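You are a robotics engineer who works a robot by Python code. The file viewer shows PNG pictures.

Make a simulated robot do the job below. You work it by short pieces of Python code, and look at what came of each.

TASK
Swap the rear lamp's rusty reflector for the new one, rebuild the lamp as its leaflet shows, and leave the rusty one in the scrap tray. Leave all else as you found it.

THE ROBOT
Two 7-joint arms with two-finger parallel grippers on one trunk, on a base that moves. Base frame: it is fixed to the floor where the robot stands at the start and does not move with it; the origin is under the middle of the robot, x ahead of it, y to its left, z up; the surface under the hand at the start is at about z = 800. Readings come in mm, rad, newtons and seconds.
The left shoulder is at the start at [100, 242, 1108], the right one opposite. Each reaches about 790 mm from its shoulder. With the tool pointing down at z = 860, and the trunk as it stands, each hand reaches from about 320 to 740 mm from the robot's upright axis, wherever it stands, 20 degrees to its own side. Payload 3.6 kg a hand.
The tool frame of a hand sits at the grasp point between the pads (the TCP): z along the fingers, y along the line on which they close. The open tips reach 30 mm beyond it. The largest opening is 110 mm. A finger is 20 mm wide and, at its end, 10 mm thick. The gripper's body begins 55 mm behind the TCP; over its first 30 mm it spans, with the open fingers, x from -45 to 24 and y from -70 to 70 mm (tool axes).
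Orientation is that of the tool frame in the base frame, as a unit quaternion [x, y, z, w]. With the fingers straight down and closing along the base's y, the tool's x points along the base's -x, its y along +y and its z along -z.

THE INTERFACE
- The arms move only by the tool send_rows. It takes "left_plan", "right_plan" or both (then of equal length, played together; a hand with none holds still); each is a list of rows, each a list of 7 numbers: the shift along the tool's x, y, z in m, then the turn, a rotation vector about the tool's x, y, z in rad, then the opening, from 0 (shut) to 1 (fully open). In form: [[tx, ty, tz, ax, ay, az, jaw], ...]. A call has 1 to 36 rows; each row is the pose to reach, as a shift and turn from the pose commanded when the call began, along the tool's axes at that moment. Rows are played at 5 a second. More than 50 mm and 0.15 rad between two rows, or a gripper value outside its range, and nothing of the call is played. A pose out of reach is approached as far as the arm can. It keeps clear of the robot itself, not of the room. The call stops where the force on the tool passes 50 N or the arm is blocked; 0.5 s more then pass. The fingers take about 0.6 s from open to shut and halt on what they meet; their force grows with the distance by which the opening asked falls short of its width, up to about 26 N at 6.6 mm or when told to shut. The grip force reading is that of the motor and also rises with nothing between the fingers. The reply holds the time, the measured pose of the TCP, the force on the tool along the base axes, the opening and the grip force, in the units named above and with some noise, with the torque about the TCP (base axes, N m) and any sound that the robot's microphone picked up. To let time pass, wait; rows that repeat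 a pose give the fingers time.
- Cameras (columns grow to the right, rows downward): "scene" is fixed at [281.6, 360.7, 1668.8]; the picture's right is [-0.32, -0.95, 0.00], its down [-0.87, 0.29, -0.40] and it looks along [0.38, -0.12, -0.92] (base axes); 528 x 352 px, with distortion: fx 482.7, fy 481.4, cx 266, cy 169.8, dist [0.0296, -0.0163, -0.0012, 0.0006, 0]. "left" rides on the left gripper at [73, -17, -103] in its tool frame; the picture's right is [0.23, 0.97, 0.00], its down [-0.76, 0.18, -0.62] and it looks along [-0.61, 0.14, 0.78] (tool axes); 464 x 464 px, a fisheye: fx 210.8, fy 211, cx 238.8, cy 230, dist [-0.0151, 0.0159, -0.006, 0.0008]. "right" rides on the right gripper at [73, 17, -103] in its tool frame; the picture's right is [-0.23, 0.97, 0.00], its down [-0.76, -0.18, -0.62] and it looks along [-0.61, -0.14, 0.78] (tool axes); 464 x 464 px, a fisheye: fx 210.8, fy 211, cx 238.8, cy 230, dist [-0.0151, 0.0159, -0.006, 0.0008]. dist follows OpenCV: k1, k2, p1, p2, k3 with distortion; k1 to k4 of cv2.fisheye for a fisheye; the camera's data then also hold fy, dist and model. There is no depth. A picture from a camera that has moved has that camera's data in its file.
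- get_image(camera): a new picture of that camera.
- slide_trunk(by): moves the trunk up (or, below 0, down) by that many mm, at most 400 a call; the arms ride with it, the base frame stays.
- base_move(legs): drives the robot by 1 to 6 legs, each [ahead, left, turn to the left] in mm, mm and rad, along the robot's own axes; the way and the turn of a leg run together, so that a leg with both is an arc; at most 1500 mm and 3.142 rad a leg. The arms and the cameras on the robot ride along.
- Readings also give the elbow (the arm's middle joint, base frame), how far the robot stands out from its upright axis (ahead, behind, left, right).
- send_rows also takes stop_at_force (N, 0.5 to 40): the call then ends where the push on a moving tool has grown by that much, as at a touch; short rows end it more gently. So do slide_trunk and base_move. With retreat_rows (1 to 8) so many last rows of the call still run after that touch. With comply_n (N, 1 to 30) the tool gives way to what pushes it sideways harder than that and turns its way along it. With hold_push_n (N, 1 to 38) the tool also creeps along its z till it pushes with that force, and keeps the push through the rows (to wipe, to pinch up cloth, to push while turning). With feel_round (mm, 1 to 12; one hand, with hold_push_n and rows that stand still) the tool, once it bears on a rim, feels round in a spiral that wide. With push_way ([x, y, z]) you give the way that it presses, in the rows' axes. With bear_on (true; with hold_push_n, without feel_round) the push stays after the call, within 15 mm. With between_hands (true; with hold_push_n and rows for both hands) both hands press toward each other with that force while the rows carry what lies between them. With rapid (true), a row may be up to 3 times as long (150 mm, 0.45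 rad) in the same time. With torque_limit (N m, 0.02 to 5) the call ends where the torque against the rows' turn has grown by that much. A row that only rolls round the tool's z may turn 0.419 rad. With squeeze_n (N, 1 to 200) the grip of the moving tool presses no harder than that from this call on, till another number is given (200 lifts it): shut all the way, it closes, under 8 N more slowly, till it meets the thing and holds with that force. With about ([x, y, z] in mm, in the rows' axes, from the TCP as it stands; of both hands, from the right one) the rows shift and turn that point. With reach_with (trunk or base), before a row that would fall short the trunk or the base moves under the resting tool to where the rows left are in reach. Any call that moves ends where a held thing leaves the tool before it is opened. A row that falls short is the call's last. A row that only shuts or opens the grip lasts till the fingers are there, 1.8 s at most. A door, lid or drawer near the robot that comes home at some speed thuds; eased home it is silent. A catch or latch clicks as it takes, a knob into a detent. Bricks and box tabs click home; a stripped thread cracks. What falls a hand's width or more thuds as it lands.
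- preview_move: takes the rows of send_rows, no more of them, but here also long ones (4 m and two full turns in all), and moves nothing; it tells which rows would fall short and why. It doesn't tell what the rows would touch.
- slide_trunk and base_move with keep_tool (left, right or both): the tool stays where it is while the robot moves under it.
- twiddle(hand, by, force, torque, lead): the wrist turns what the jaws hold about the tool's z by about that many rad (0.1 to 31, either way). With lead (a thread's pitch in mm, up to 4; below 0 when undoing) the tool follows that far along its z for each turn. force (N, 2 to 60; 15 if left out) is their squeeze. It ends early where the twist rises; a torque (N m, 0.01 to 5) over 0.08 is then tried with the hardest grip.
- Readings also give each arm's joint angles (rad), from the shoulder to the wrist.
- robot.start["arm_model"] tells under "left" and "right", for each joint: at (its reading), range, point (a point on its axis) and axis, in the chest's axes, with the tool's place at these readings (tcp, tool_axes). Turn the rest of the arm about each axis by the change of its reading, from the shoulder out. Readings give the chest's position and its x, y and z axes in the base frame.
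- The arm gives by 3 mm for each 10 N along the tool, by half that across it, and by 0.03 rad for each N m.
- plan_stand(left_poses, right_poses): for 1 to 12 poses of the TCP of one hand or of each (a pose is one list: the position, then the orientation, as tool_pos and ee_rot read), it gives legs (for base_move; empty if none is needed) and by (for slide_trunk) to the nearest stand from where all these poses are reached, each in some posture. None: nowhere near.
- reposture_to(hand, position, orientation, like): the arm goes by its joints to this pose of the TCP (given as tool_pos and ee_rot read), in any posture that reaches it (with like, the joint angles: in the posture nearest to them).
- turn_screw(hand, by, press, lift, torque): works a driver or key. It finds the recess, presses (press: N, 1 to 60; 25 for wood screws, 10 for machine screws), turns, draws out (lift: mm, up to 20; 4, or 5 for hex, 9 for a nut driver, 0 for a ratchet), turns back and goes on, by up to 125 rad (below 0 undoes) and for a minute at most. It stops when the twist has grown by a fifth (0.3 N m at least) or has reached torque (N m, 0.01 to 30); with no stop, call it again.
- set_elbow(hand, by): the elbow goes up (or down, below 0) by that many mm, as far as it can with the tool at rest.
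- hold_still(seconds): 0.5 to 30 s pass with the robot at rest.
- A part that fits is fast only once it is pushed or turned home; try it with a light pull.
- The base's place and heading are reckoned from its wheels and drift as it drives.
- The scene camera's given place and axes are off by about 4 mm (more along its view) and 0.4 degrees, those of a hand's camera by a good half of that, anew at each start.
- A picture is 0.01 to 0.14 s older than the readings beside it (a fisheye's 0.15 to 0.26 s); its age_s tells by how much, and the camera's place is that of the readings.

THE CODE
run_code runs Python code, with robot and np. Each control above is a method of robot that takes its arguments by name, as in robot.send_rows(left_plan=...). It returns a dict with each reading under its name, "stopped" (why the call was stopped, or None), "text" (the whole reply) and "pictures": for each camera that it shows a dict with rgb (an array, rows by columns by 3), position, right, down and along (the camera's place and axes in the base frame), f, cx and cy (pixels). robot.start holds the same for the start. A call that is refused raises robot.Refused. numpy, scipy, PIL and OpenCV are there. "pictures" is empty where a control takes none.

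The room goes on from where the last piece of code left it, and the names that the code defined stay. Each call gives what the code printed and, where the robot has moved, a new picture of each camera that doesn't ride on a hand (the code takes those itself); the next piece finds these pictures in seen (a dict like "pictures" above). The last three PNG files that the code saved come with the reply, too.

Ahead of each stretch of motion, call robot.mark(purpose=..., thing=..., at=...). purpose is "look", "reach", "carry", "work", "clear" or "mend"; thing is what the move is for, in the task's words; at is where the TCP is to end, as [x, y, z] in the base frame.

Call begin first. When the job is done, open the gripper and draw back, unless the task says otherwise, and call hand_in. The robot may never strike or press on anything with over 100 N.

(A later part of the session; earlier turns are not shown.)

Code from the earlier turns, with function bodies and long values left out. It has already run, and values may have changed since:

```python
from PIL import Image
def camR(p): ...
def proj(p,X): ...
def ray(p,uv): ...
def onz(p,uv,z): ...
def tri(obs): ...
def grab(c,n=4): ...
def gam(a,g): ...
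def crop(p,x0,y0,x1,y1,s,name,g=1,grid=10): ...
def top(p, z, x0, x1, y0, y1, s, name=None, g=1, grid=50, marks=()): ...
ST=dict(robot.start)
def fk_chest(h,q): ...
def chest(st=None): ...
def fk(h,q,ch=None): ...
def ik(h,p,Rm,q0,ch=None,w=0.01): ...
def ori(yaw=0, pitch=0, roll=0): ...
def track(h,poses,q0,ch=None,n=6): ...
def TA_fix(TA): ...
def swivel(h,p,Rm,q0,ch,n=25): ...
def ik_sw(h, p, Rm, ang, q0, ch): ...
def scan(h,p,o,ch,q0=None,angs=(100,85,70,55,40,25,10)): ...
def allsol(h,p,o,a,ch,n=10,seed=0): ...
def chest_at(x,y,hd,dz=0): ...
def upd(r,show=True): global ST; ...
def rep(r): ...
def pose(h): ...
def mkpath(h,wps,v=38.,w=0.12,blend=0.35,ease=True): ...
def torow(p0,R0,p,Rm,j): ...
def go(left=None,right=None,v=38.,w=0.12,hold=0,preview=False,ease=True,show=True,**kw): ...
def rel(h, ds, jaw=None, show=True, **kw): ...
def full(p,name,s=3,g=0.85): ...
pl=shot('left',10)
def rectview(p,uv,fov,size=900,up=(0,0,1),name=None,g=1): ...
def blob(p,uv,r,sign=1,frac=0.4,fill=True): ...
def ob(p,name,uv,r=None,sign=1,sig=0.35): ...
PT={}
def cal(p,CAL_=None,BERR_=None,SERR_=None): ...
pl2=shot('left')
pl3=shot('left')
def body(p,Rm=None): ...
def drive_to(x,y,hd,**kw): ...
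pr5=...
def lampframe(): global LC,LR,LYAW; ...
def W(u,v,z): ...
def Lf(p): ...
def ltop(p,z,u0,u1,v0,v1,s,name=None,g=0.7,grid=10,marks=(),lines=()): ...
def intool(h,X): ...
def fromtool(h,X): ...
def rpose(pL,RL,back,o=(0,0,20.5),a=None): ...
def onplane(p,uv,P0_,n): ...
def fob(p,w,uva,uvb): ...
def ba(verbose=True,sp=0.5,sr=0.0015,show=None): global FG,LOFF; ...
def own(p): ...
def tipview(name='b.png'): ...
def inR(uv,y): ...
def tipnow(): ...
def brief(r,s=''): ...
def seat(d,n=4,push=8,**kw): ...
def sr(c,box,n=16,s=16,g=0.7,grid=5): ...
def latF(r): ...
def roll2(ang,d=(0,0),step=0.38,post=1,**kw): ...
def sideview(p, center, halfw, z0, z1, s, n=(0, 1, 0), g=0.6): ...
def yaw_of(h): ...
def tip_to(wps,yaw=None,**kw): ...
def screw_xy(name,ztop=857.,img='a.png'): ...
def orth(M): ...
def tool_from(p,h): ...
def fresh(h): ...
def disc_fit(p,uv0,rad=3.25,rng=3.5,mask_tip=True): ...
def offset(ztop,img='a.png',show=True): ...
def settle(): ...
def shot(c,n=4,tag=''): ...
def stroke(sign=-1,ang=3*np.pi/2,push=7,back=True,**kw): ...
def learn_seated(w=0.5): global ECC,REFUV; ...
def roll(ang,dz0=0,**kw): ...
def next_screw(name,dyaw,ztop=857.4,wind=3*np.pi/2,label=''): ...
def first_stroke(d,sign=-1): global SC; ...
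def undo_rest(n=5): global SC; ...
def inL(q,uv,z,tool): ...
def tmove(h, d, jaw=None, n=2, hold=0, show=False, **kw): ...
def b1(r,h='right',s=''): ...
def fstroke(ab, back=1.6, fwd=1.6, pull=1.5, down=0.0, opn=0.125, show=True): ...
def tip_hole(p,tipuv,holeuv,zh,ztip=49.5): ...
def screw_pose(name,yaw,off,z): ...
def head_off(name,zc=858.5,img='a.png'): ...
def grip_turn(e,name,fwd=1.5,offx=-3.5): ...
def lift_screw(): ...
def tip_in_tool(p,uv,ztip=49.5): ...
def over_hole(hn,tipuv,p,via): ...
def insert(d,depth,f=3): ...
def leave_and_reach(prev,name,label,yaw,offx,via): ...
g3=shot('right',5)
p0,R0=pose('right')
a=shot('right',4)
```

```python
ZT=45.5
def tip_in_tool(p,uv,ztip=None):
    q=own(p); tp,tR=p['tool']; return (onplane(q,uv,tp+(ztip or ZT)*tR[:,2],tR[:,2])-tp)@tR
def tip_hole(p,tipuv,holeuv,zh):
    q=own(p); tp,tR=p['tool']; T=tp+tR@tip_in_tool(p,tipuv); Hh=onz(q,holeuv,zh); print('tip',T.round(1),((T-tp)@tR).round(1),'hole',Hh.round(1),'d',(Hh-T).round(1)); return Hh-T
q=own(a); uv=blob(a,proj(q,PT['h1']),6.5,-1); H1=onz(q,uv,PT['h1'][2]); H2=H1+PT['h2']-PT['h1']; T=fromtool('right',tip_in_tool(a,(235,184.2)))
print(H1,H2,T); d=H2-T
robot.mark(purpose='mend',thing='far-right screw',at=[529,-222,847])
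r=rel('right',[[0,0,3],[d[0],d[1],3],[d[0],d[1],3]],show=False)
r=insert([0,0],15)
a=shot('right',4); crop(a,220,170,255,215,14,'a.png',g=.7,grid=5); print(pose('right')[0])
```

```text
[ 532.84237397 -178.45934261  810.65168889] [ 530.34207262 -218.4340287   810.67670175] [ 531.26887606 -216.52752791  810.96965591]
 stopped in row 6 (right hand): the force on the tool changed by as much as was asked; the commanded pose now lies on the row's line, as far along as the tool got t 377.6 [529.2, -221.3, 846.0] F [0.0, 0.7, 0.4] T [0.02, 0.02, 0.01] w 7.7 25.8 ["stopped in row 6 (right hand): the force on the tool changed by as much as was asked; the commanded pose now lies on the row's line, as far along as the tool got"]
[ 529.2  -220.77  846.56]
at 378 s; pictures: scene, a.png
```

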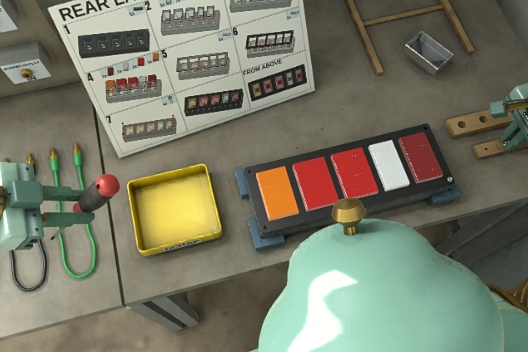

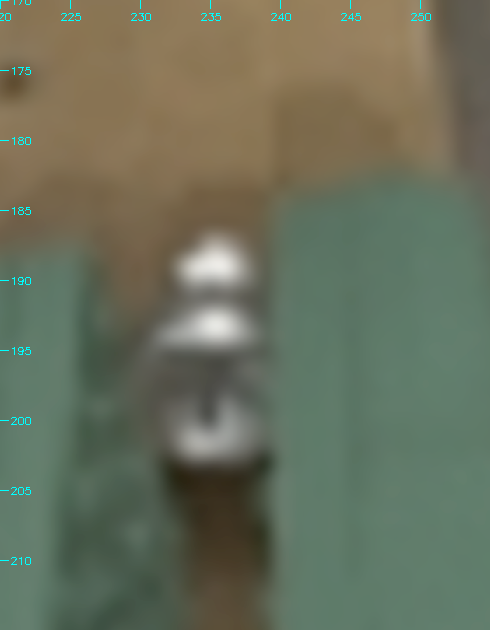

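```python
e=leave_and_reach('far-right screw','NR','near-right screw',-176,3.5,[([500,-130,915],ori(-150))])
r=grip_turn(e,'near-right screw',fwd=1.45,offx=3.5)
if abs(r['right_contact_force'][2])<1.5:
    robot.mark(purpose='carry',thing='near-right screw',at=[531,-182,864])
    r=lift_screw()
g3=shot('right',5); crop(g3,220,165,255,215,16,'b.png',g=.6,grid=5)
```

```text
None t 382.5 [479.6, -56.5, 899.5] F [0.1, -0.2, 0.2] T [-0.01, 0.0, 0.01] w 17.9 0.1 []
[282.9, -269.6, 1102.1] [1.695, 1.496, -1.529, 2.421, -2.22, 1.866, 0.323]
NR [234.9 185.2] [483.8 -57.6 858.5] in tool [ 4.8  0.  40.6]
 None t 384.3 [481.2, -58.9, 885.3] F [0.2, 0.7, 0.6] T [0.02, -0.02, 0.01] w 7.9 25.9 []
 None t 386.0 [484.5, -61.8, 886.5] F [-0.4, -0.1, -0.8] T [-0.03, 0.01, 0.02] w 7.9 26.1 []
 None t 387.5 [484.2, -61.6, 906.8] F [-0.5, -0.2, 0.2] T [-0.03, -0.02, 0.01] w 7.9 26.3 []
at 388 s; pictures: scene, a.png, b.png
```

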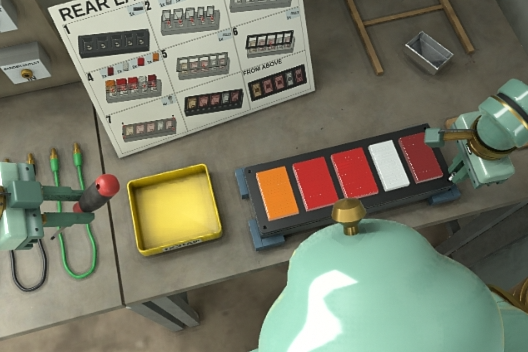

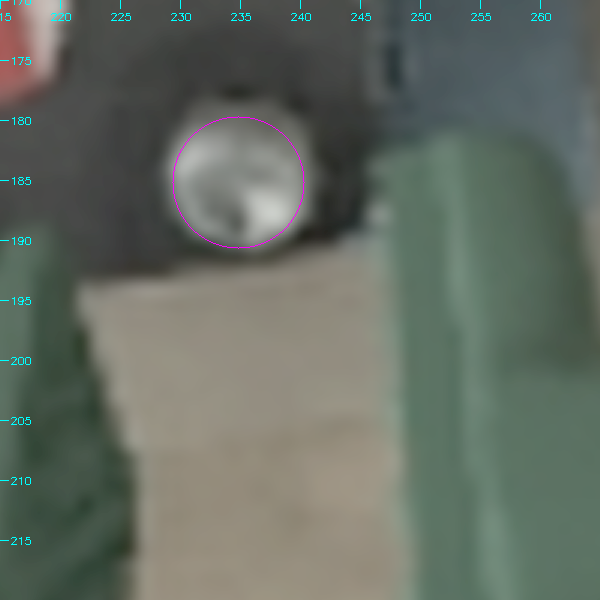

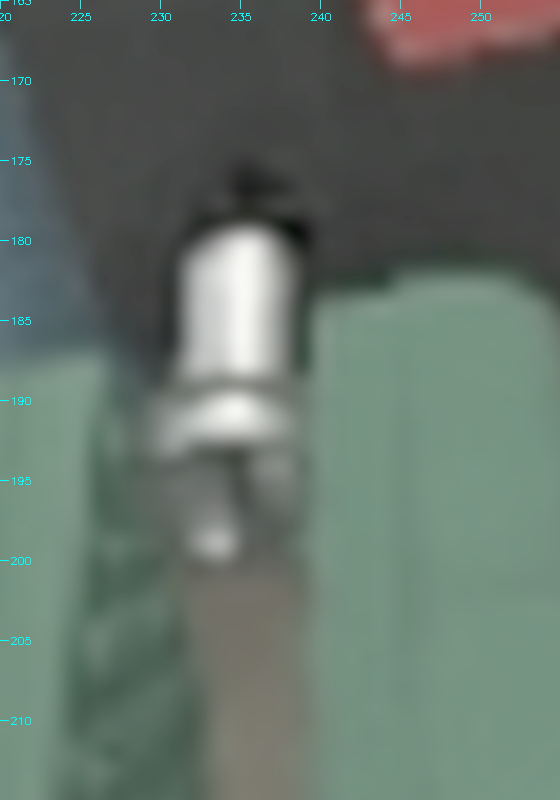

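```python
p0,R0=pose('right')
d=over_hole('h1',(234.7,181.7),g3,[(p0+[0,0,10],R0)])
if np.linalg.norm(d[:2])<3: r=insert(d,-d[2]+11.5)
a=shot('right',4); crop(a,220,170,255,215,14,'b.png',g=.7,grid=5); print(pose('right')[0])
```

```text
None t 389.6 [532.5, -185.8, 863.8] F [-0.8, 0.5, 0.6] T [-0.01, 0.02, 0.03] w 7.9 26.3 []
[260.9, -273.1, 1097.0]
tip [ 530.9 -179.2  817.8] [ 5.5 -0.  45.5] hole [ 531.5 -178.2  810.7] d [ 0.6  1.1 -7.2]
 stopped in row 6 (right hand): the force on the tool changed by as much as was asked; the commanded pose now lies on the row's line, as far along as the tool got t 392.1 [533.6, -182.9, 847.6] F [-0.4, -0.3, 1.9] T [-0.03, 0.02, 0.01] w 7.9 26.2 ["stopped in row 6 (right hand): the force on the tool changed by as much as was asked; the commanded pose now lies on the row's line, as far along as the tool got"]
[ 531.86 -183.67  846.16]
at 393 s; pictures: scene, a.png, b.png
```

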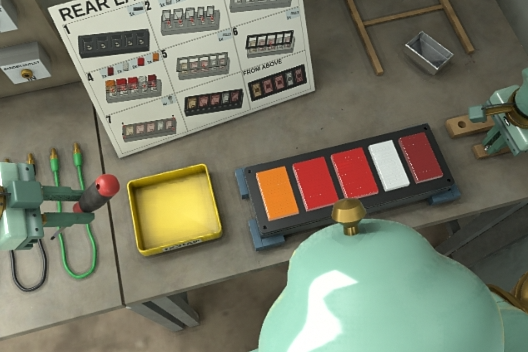

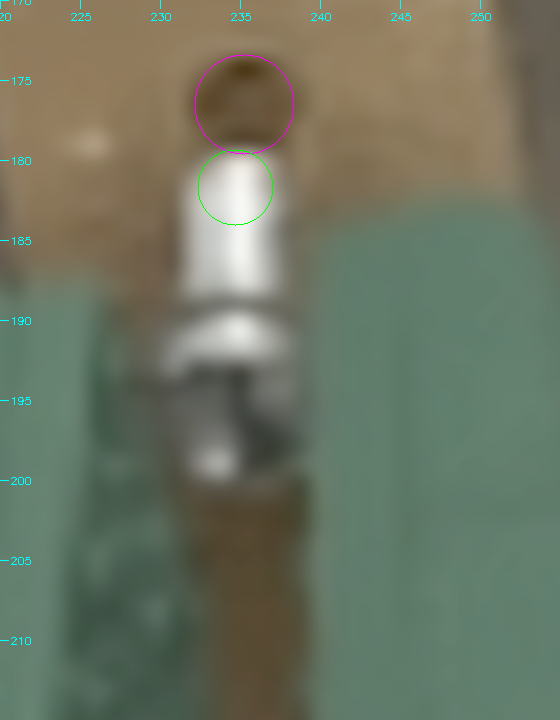

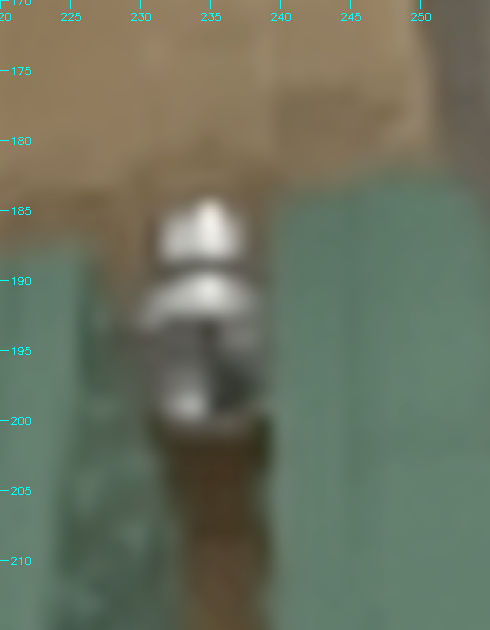

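```python
ps9=shot('scene',6)
def L2(p): return Lf(p)[:2].round(1).tolist()
print('leaflet bottom edge',[L2(onz(cal(p),uv,802)) for p,uv in [(pl2,(308.5,190.5)),(pl3,(322,219.5)),(pl3,(464,252)),(pl,(377.5,134.5)),(pl,(200,172)),(pr5,(184.5,257)),(pr5,(395,209))]])
print('reflector',[L2(PT[n]) for n in ['r1','r2','r3','r4']])
print('rail',L2([765,-57,0]),L2([748,-262,0]))
ltop(ps9,803,-130,330,-420,400,1.8,'a.png',g=.8,grid=50)
ltop(pl3,802,60,260,-280,160,3,'b.png',g=.8,grid=20)
ltop(pl,802,30,260,-200,330,2.8,'c.png',g=.8,grid=20)
```

```text
leaflet bottom edge [[220.3, -6.0], [221.4, -7.7], [181.3, 311.0], [169.1, 409.0], [210.0, 118.0], [221.0, -10.3], [172.6, 414.0]]
reflector [[254.4, -212.0], [179.7, -250.7], [205.8, -298.0], [278.3, -258.2]]
rail [225.9, -154.0] [222.0, -359.7]
at 393 s; pictures: a.png, b.png, c.png
```

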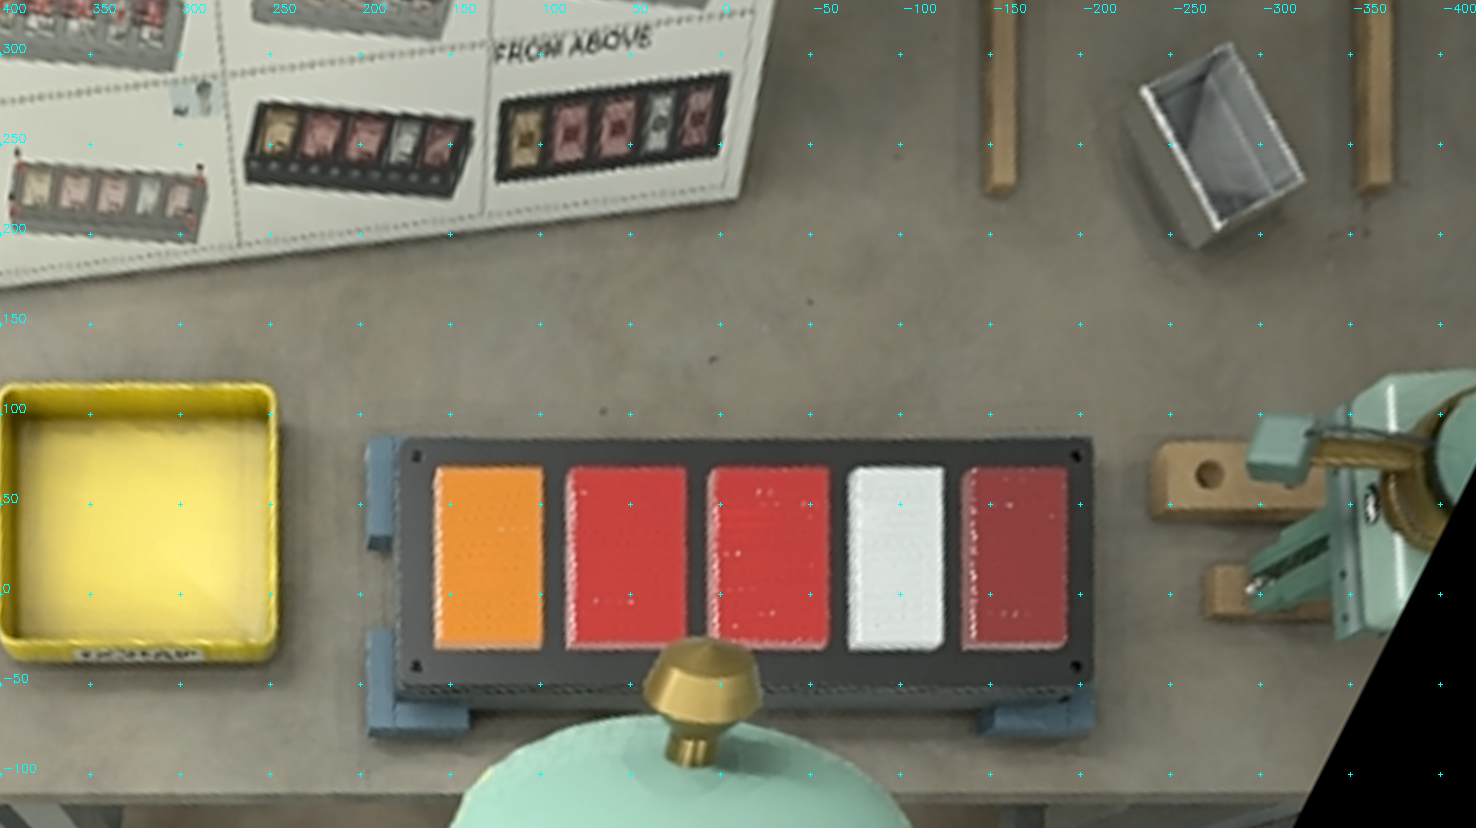

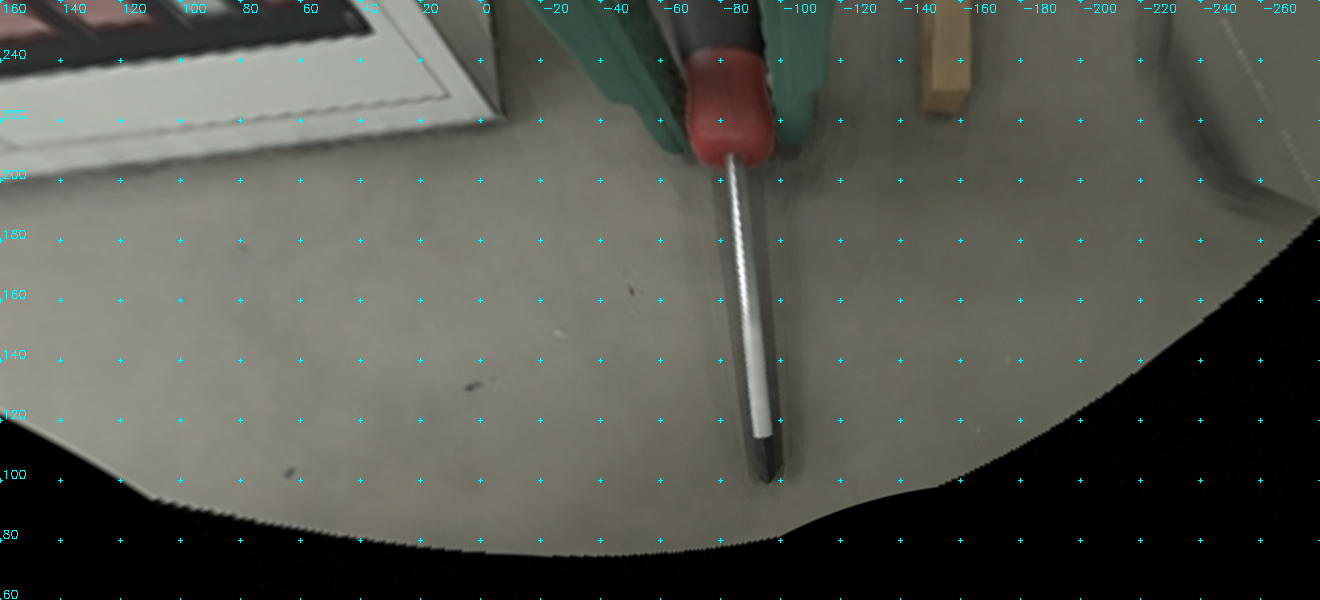

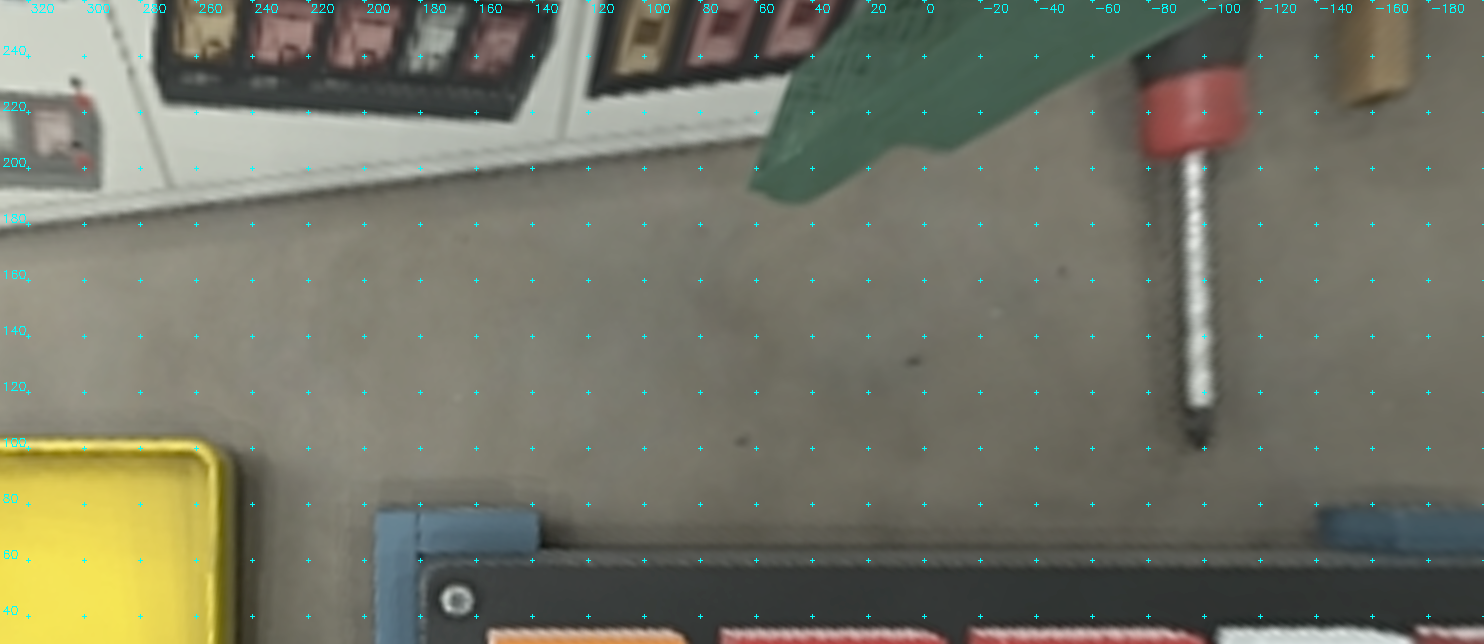

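```python
p0,R0=pose('right')
robot.mark(purpose='clear',thing='near-right screw',at=(p0+[0,0,30]).round().tolist())
r=tmove('right',[0,0,0],jaw=0.16,n=1)
RX=ori(LYAW-90); tg=W(0,-4,905)
robot.mark(purpose='reach',thing='middle red lens',at=tg.round().tolist())
r=go(right=[(p0+[0,0,30],R0,0.16,20),([538,-110,925],RX,0.5),(tg+[0,0,15],RX,0.93),(tg,RX,0.93)])
a=shot('right',6); full(a,'a.png',g=.7)
ltop(a,863,-80,80,-50,130,7,'b.png')
```

```text
stopped: None t 396.3
  left [592.1, 561.2, 984.8] F [0.3, -0.4, 0.0] T [0.02, -0.01, 0.02] w 26.2 25.7 q [0.89, 1.11, -0.36, 1.9, 2.59, -1.89, -0.32] elb [346.3, 799.2, 1007.1]
  right [549.0, 106.5, 904.1] F [-0.2, -0.3, -0.7] T [-0.03, -0.02, 0.01] w 101.8 0.1 q [1.61, 0.82, -1.4, 2.2, -2.34, 2.06, -0.84] elb [459.0, -166.3, 1065.4]
  > right joints allow a turn about the tool's z of: [4.189, -2.443]
at 397 s; pictures: scene, a.png, b.png
```

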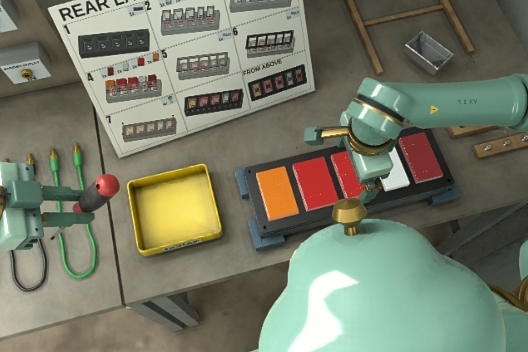

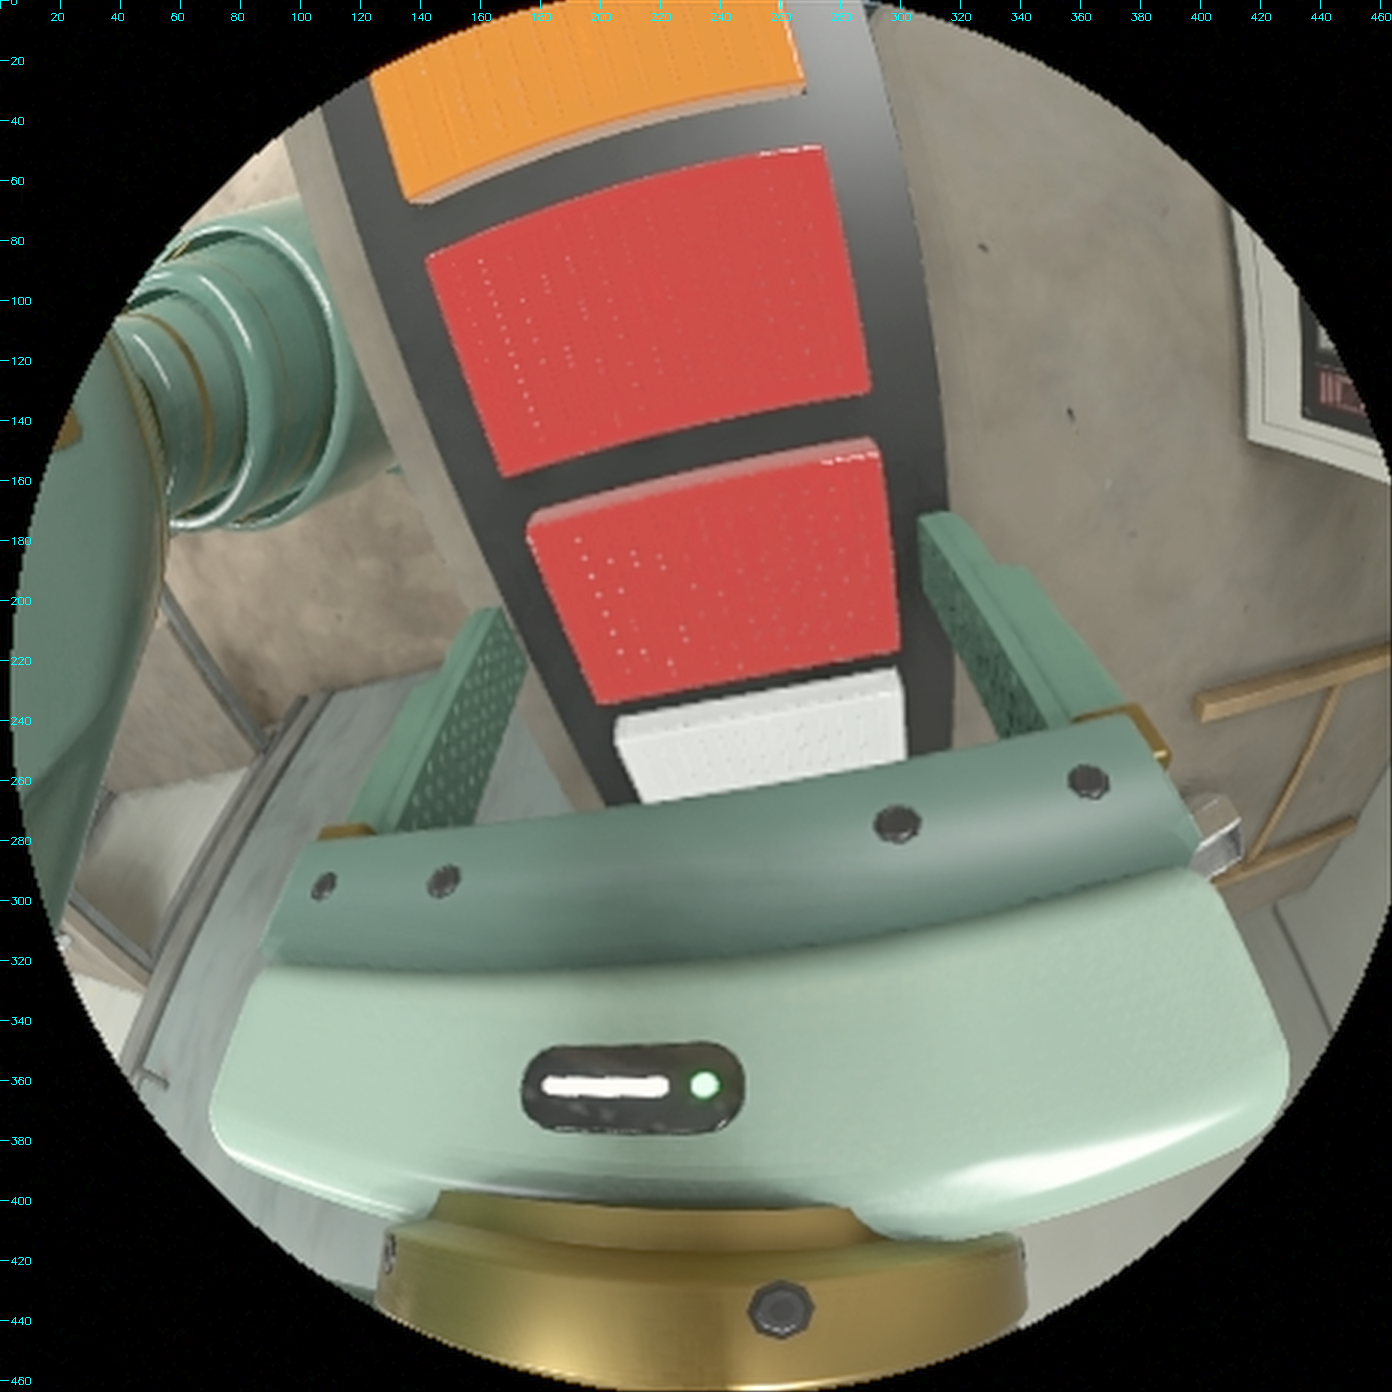

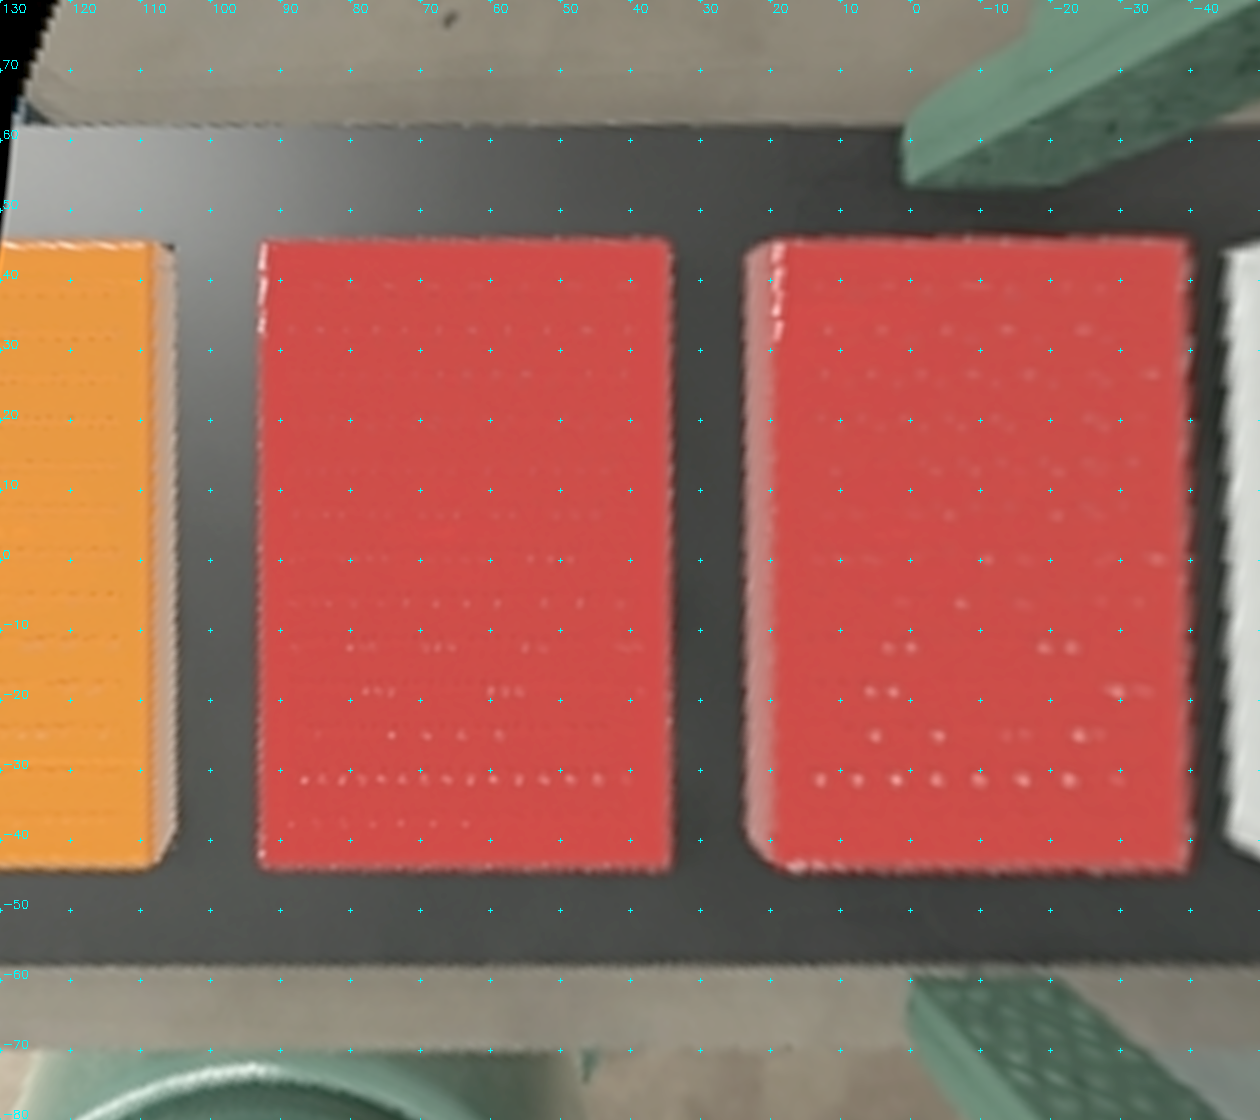

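```python
print(Lf(pose('right')[0]),yaw_of('right'))
dz=pose('right')[0][2]-883.3
robot.mark(purpose='reach',thing='middle red lens',at=W(0,-4,883).round().tolist())
r=rel('right',[[0.6,0,-dz/2],[0.6,0,-dz],[0.6,0,-dz]],show=False); b1(r)
r=rel('right',[[0,0,0]],jaw=0,show=False); b1(r)
a0=shot('right',4); b0=shot('left',4); LENSGRIP=pose('right'); print(ST['right_contact_force'])
robot.mark(purpose='work',thing='middle red lens and bezel',at=W(0,-4,893).round().tolist())
r=rel('right',[[0,0,z] for z in (1,2,3,4,5,6,7,8,9,10)],show=False,stop_at_force=12); b1(r)
a=shot('right',4); b=shot('left',4); print(ST['right_contact_force'],ST['right_ft_torque'])
Image.fromarray(np.hstack([crop(a0,100,0,340,280,3,None,g=.7,grid=20),crop(a,100,0,340,280,3,None,g=.7,grid=20)])).save('a.png')
Image.fromarray(np.hstack([crop(b0,170,140,240,220,10,None,g=.7),crop(b,170,140,240,220,10,None,g=.7)])).save('b.png')
```

```text
[ -1.04460818  -4.13352472 904.03      ] -93.47281219611625
 None t 397.7 [548.2, 105.6, 884.6] F [0.1, 0.4, 0.3] T [0.01, 0.01, 0.01] w 101.8 0.1 []
 None t 398.7 [548.7, 106.1, 884.6] F [1.1, -1.1, 1.3] T [-0.23, 0.13, 0.12] w 89.1 26.2 []
[1.1, 0.7, 1.2]
 None t 401.5 [549.8, 107.2, 893.3] F [0.8, -0.1, -3.6] T [0.0, -0.01, 0.02] w 89.1 26.7 []
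[0.7, -0.3, -4.0] [0.01, 0.0, 0.02]
at 402 s; pictures: scene, a.png, b.png
```

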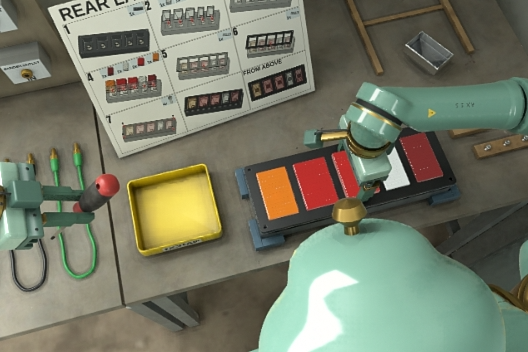

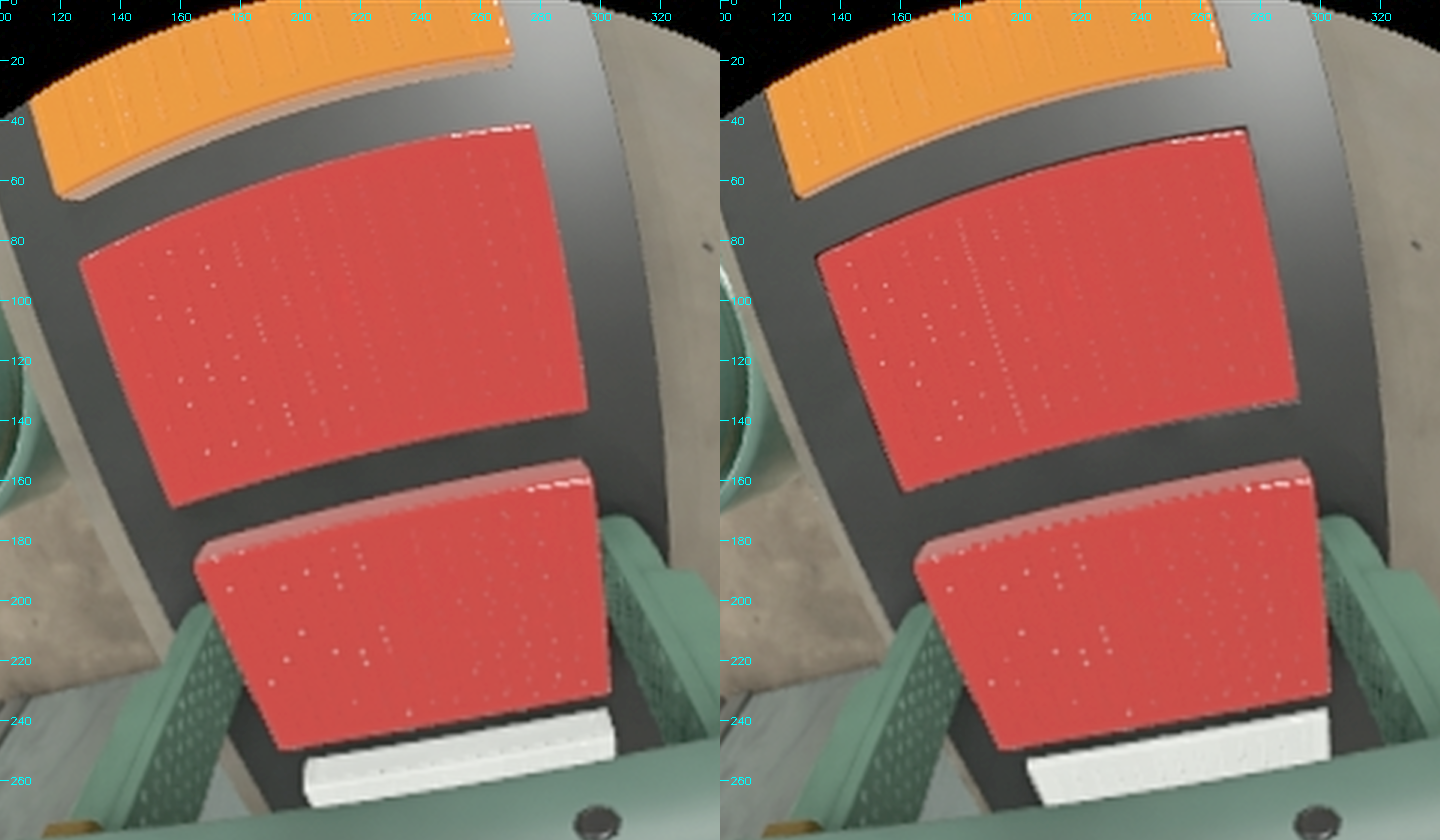

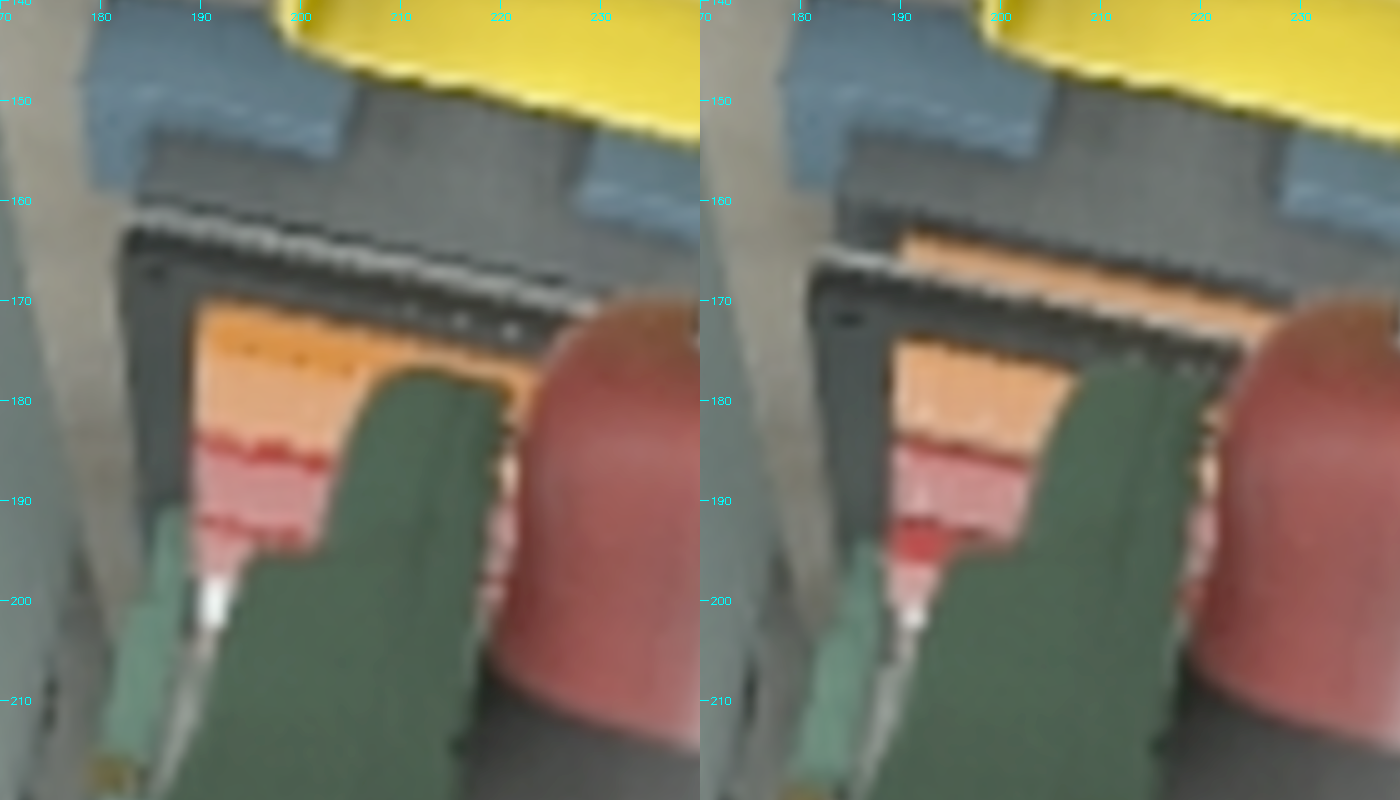

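```python
robot.mark(purpose='carry',thing='bezel, gasket and middle lens',at=W(141,-56,833).round().tolist())
r=rel('right',[[0,0,z] for z in (3,6,9,12,15,18,22,27,32)],show=False,stop_at_force=4); b1(r)
a=shot('right',4); b=shot('left',4); s_=shot('scene',4); print(ST['right_contact_force'],ST['right_ft_torque'])
full(a,'a.png',s=2,g=.7); crop(b,170,140,240,220,10,'b.png',g=.7); crop(s_,230,110,470,260,6,'c.png',g=.7)
```

```text
None t 404.5 [548.2, 106.5, 927.5] F [0.2, -0.3, -3.1] T [-0.03, -0.03, -0.02] w 89.1 26.1 []
[-0.6, -0.4, -2.9] [0.01, -0.02, 0.01]
at 405 s; pictures: scene, a.png, b.png, c.png
```

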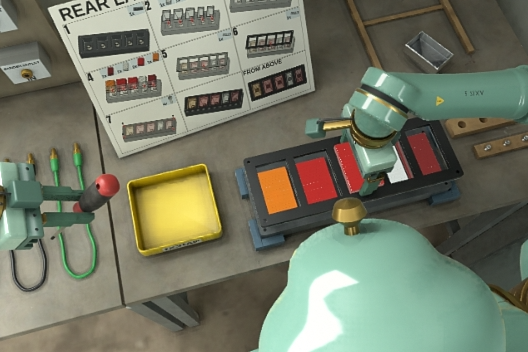

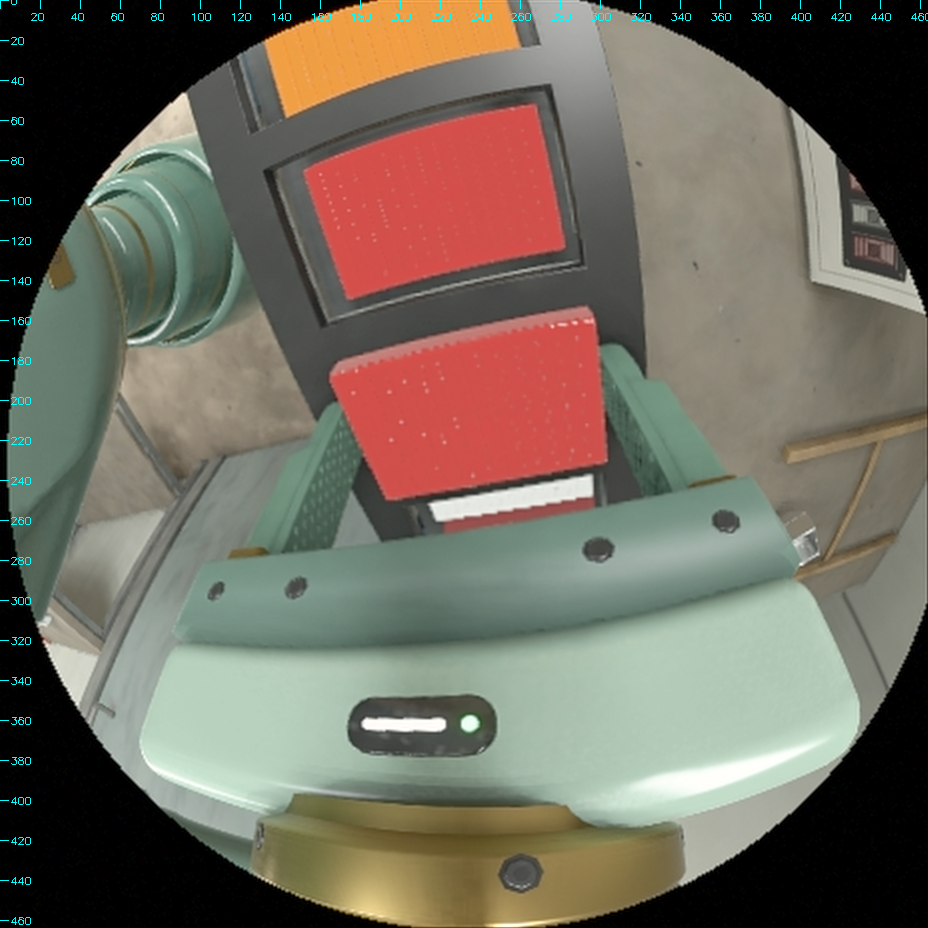

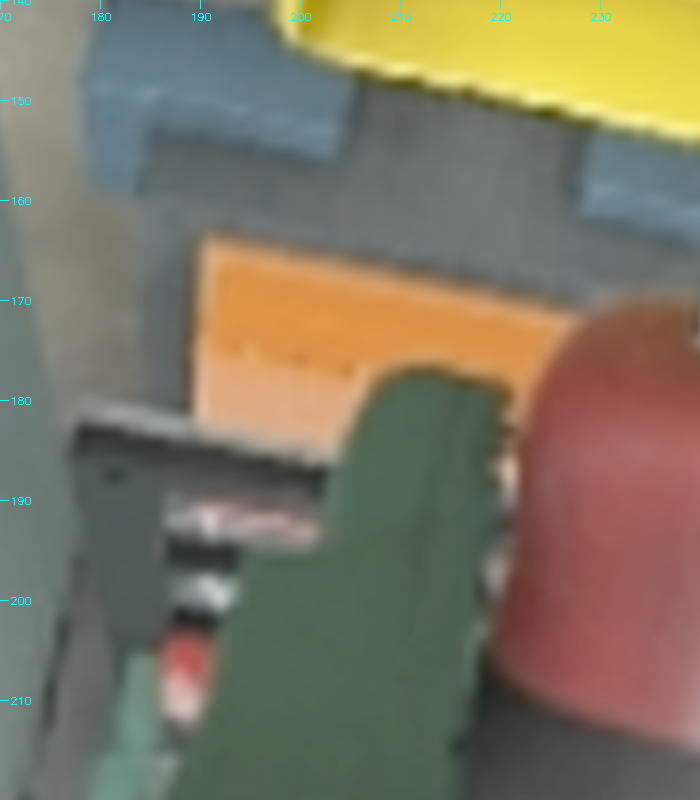

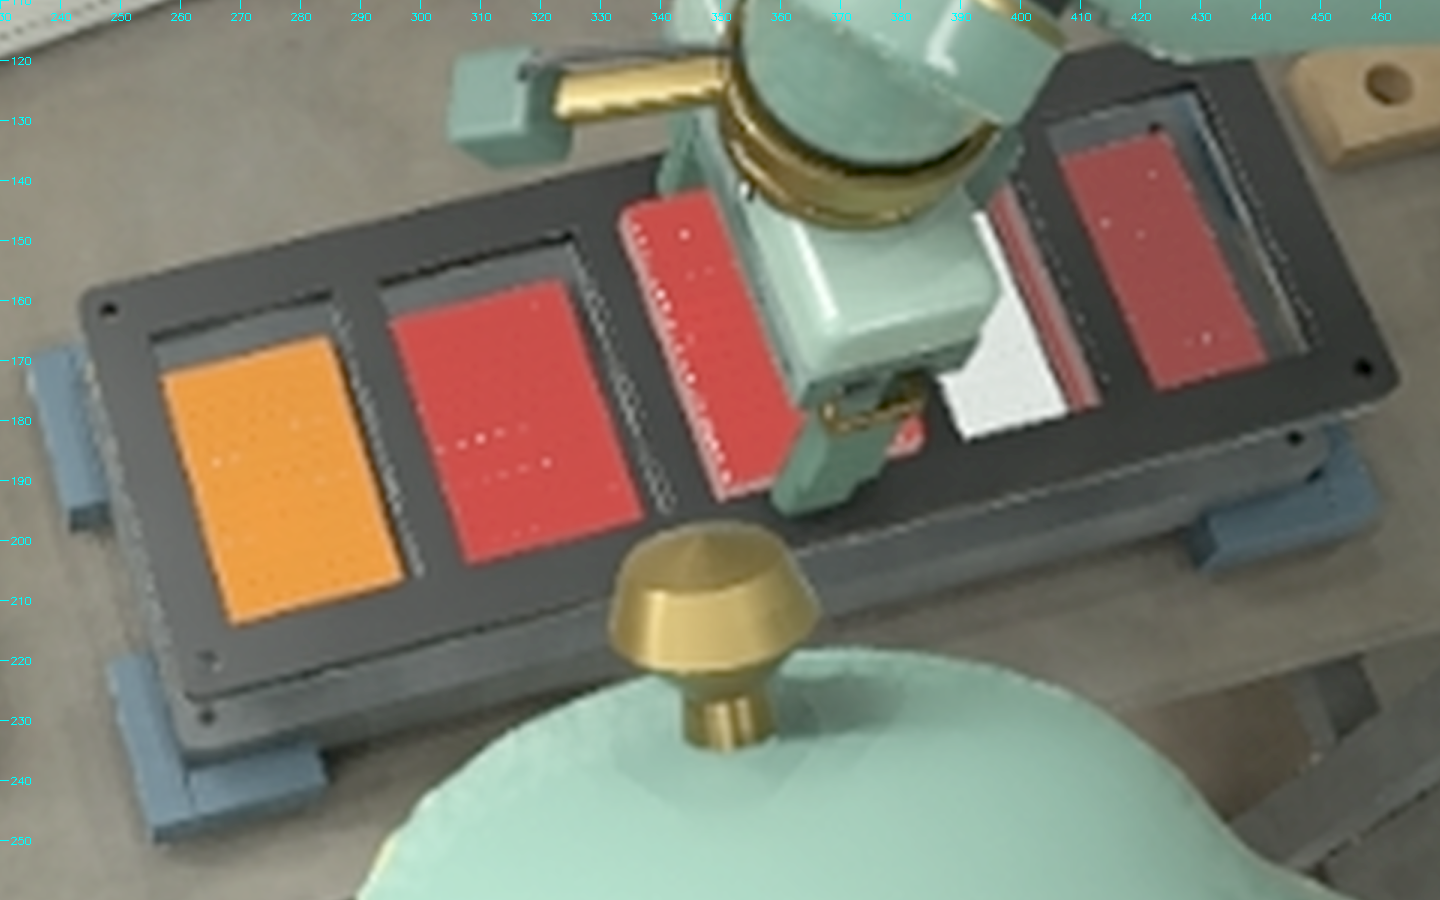

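```python
RS=ori(LYAW-90+2.0); tg=W(140.6,-54,880)
r=go(right=[(W(140.6,-54,926),RS),(tg,RS,0,15)],v=22)
a=shot('right',5); s_=shot('scene',5); b=shot('left',4)
full(a,'a.png',s=3,g=.7); crop(s_,230,40,470,260,6,'c.png',g=.7)
```

```text
stopped: None t 407.9
  left [592.4, 561.0, 984.8] F [0.6, -1.0, -0.4] T [0.01, 0.03, 0.03] w 26.2 25.3 q [0.89, 1.11, -0.36, 1.9, 2.59, -1.89, -0.32] elb [346.3, 799.2, 1007.1]
  right [686.5, 48.2, 879.5] F [-0.2, 0.3, -2.3] T [-0.02, 0.0, 0.01] w 89.1 26.1 q [1.66, 0.75, -1.49, 1.61, -2.27, 1.9, -1.3] elb [476.0, -150.9, 1072.8]
  > right joints allow a turn about the tool's z of: [4.538, -1.745]
at 408 s; pictures: scene, a.png, c.png
```

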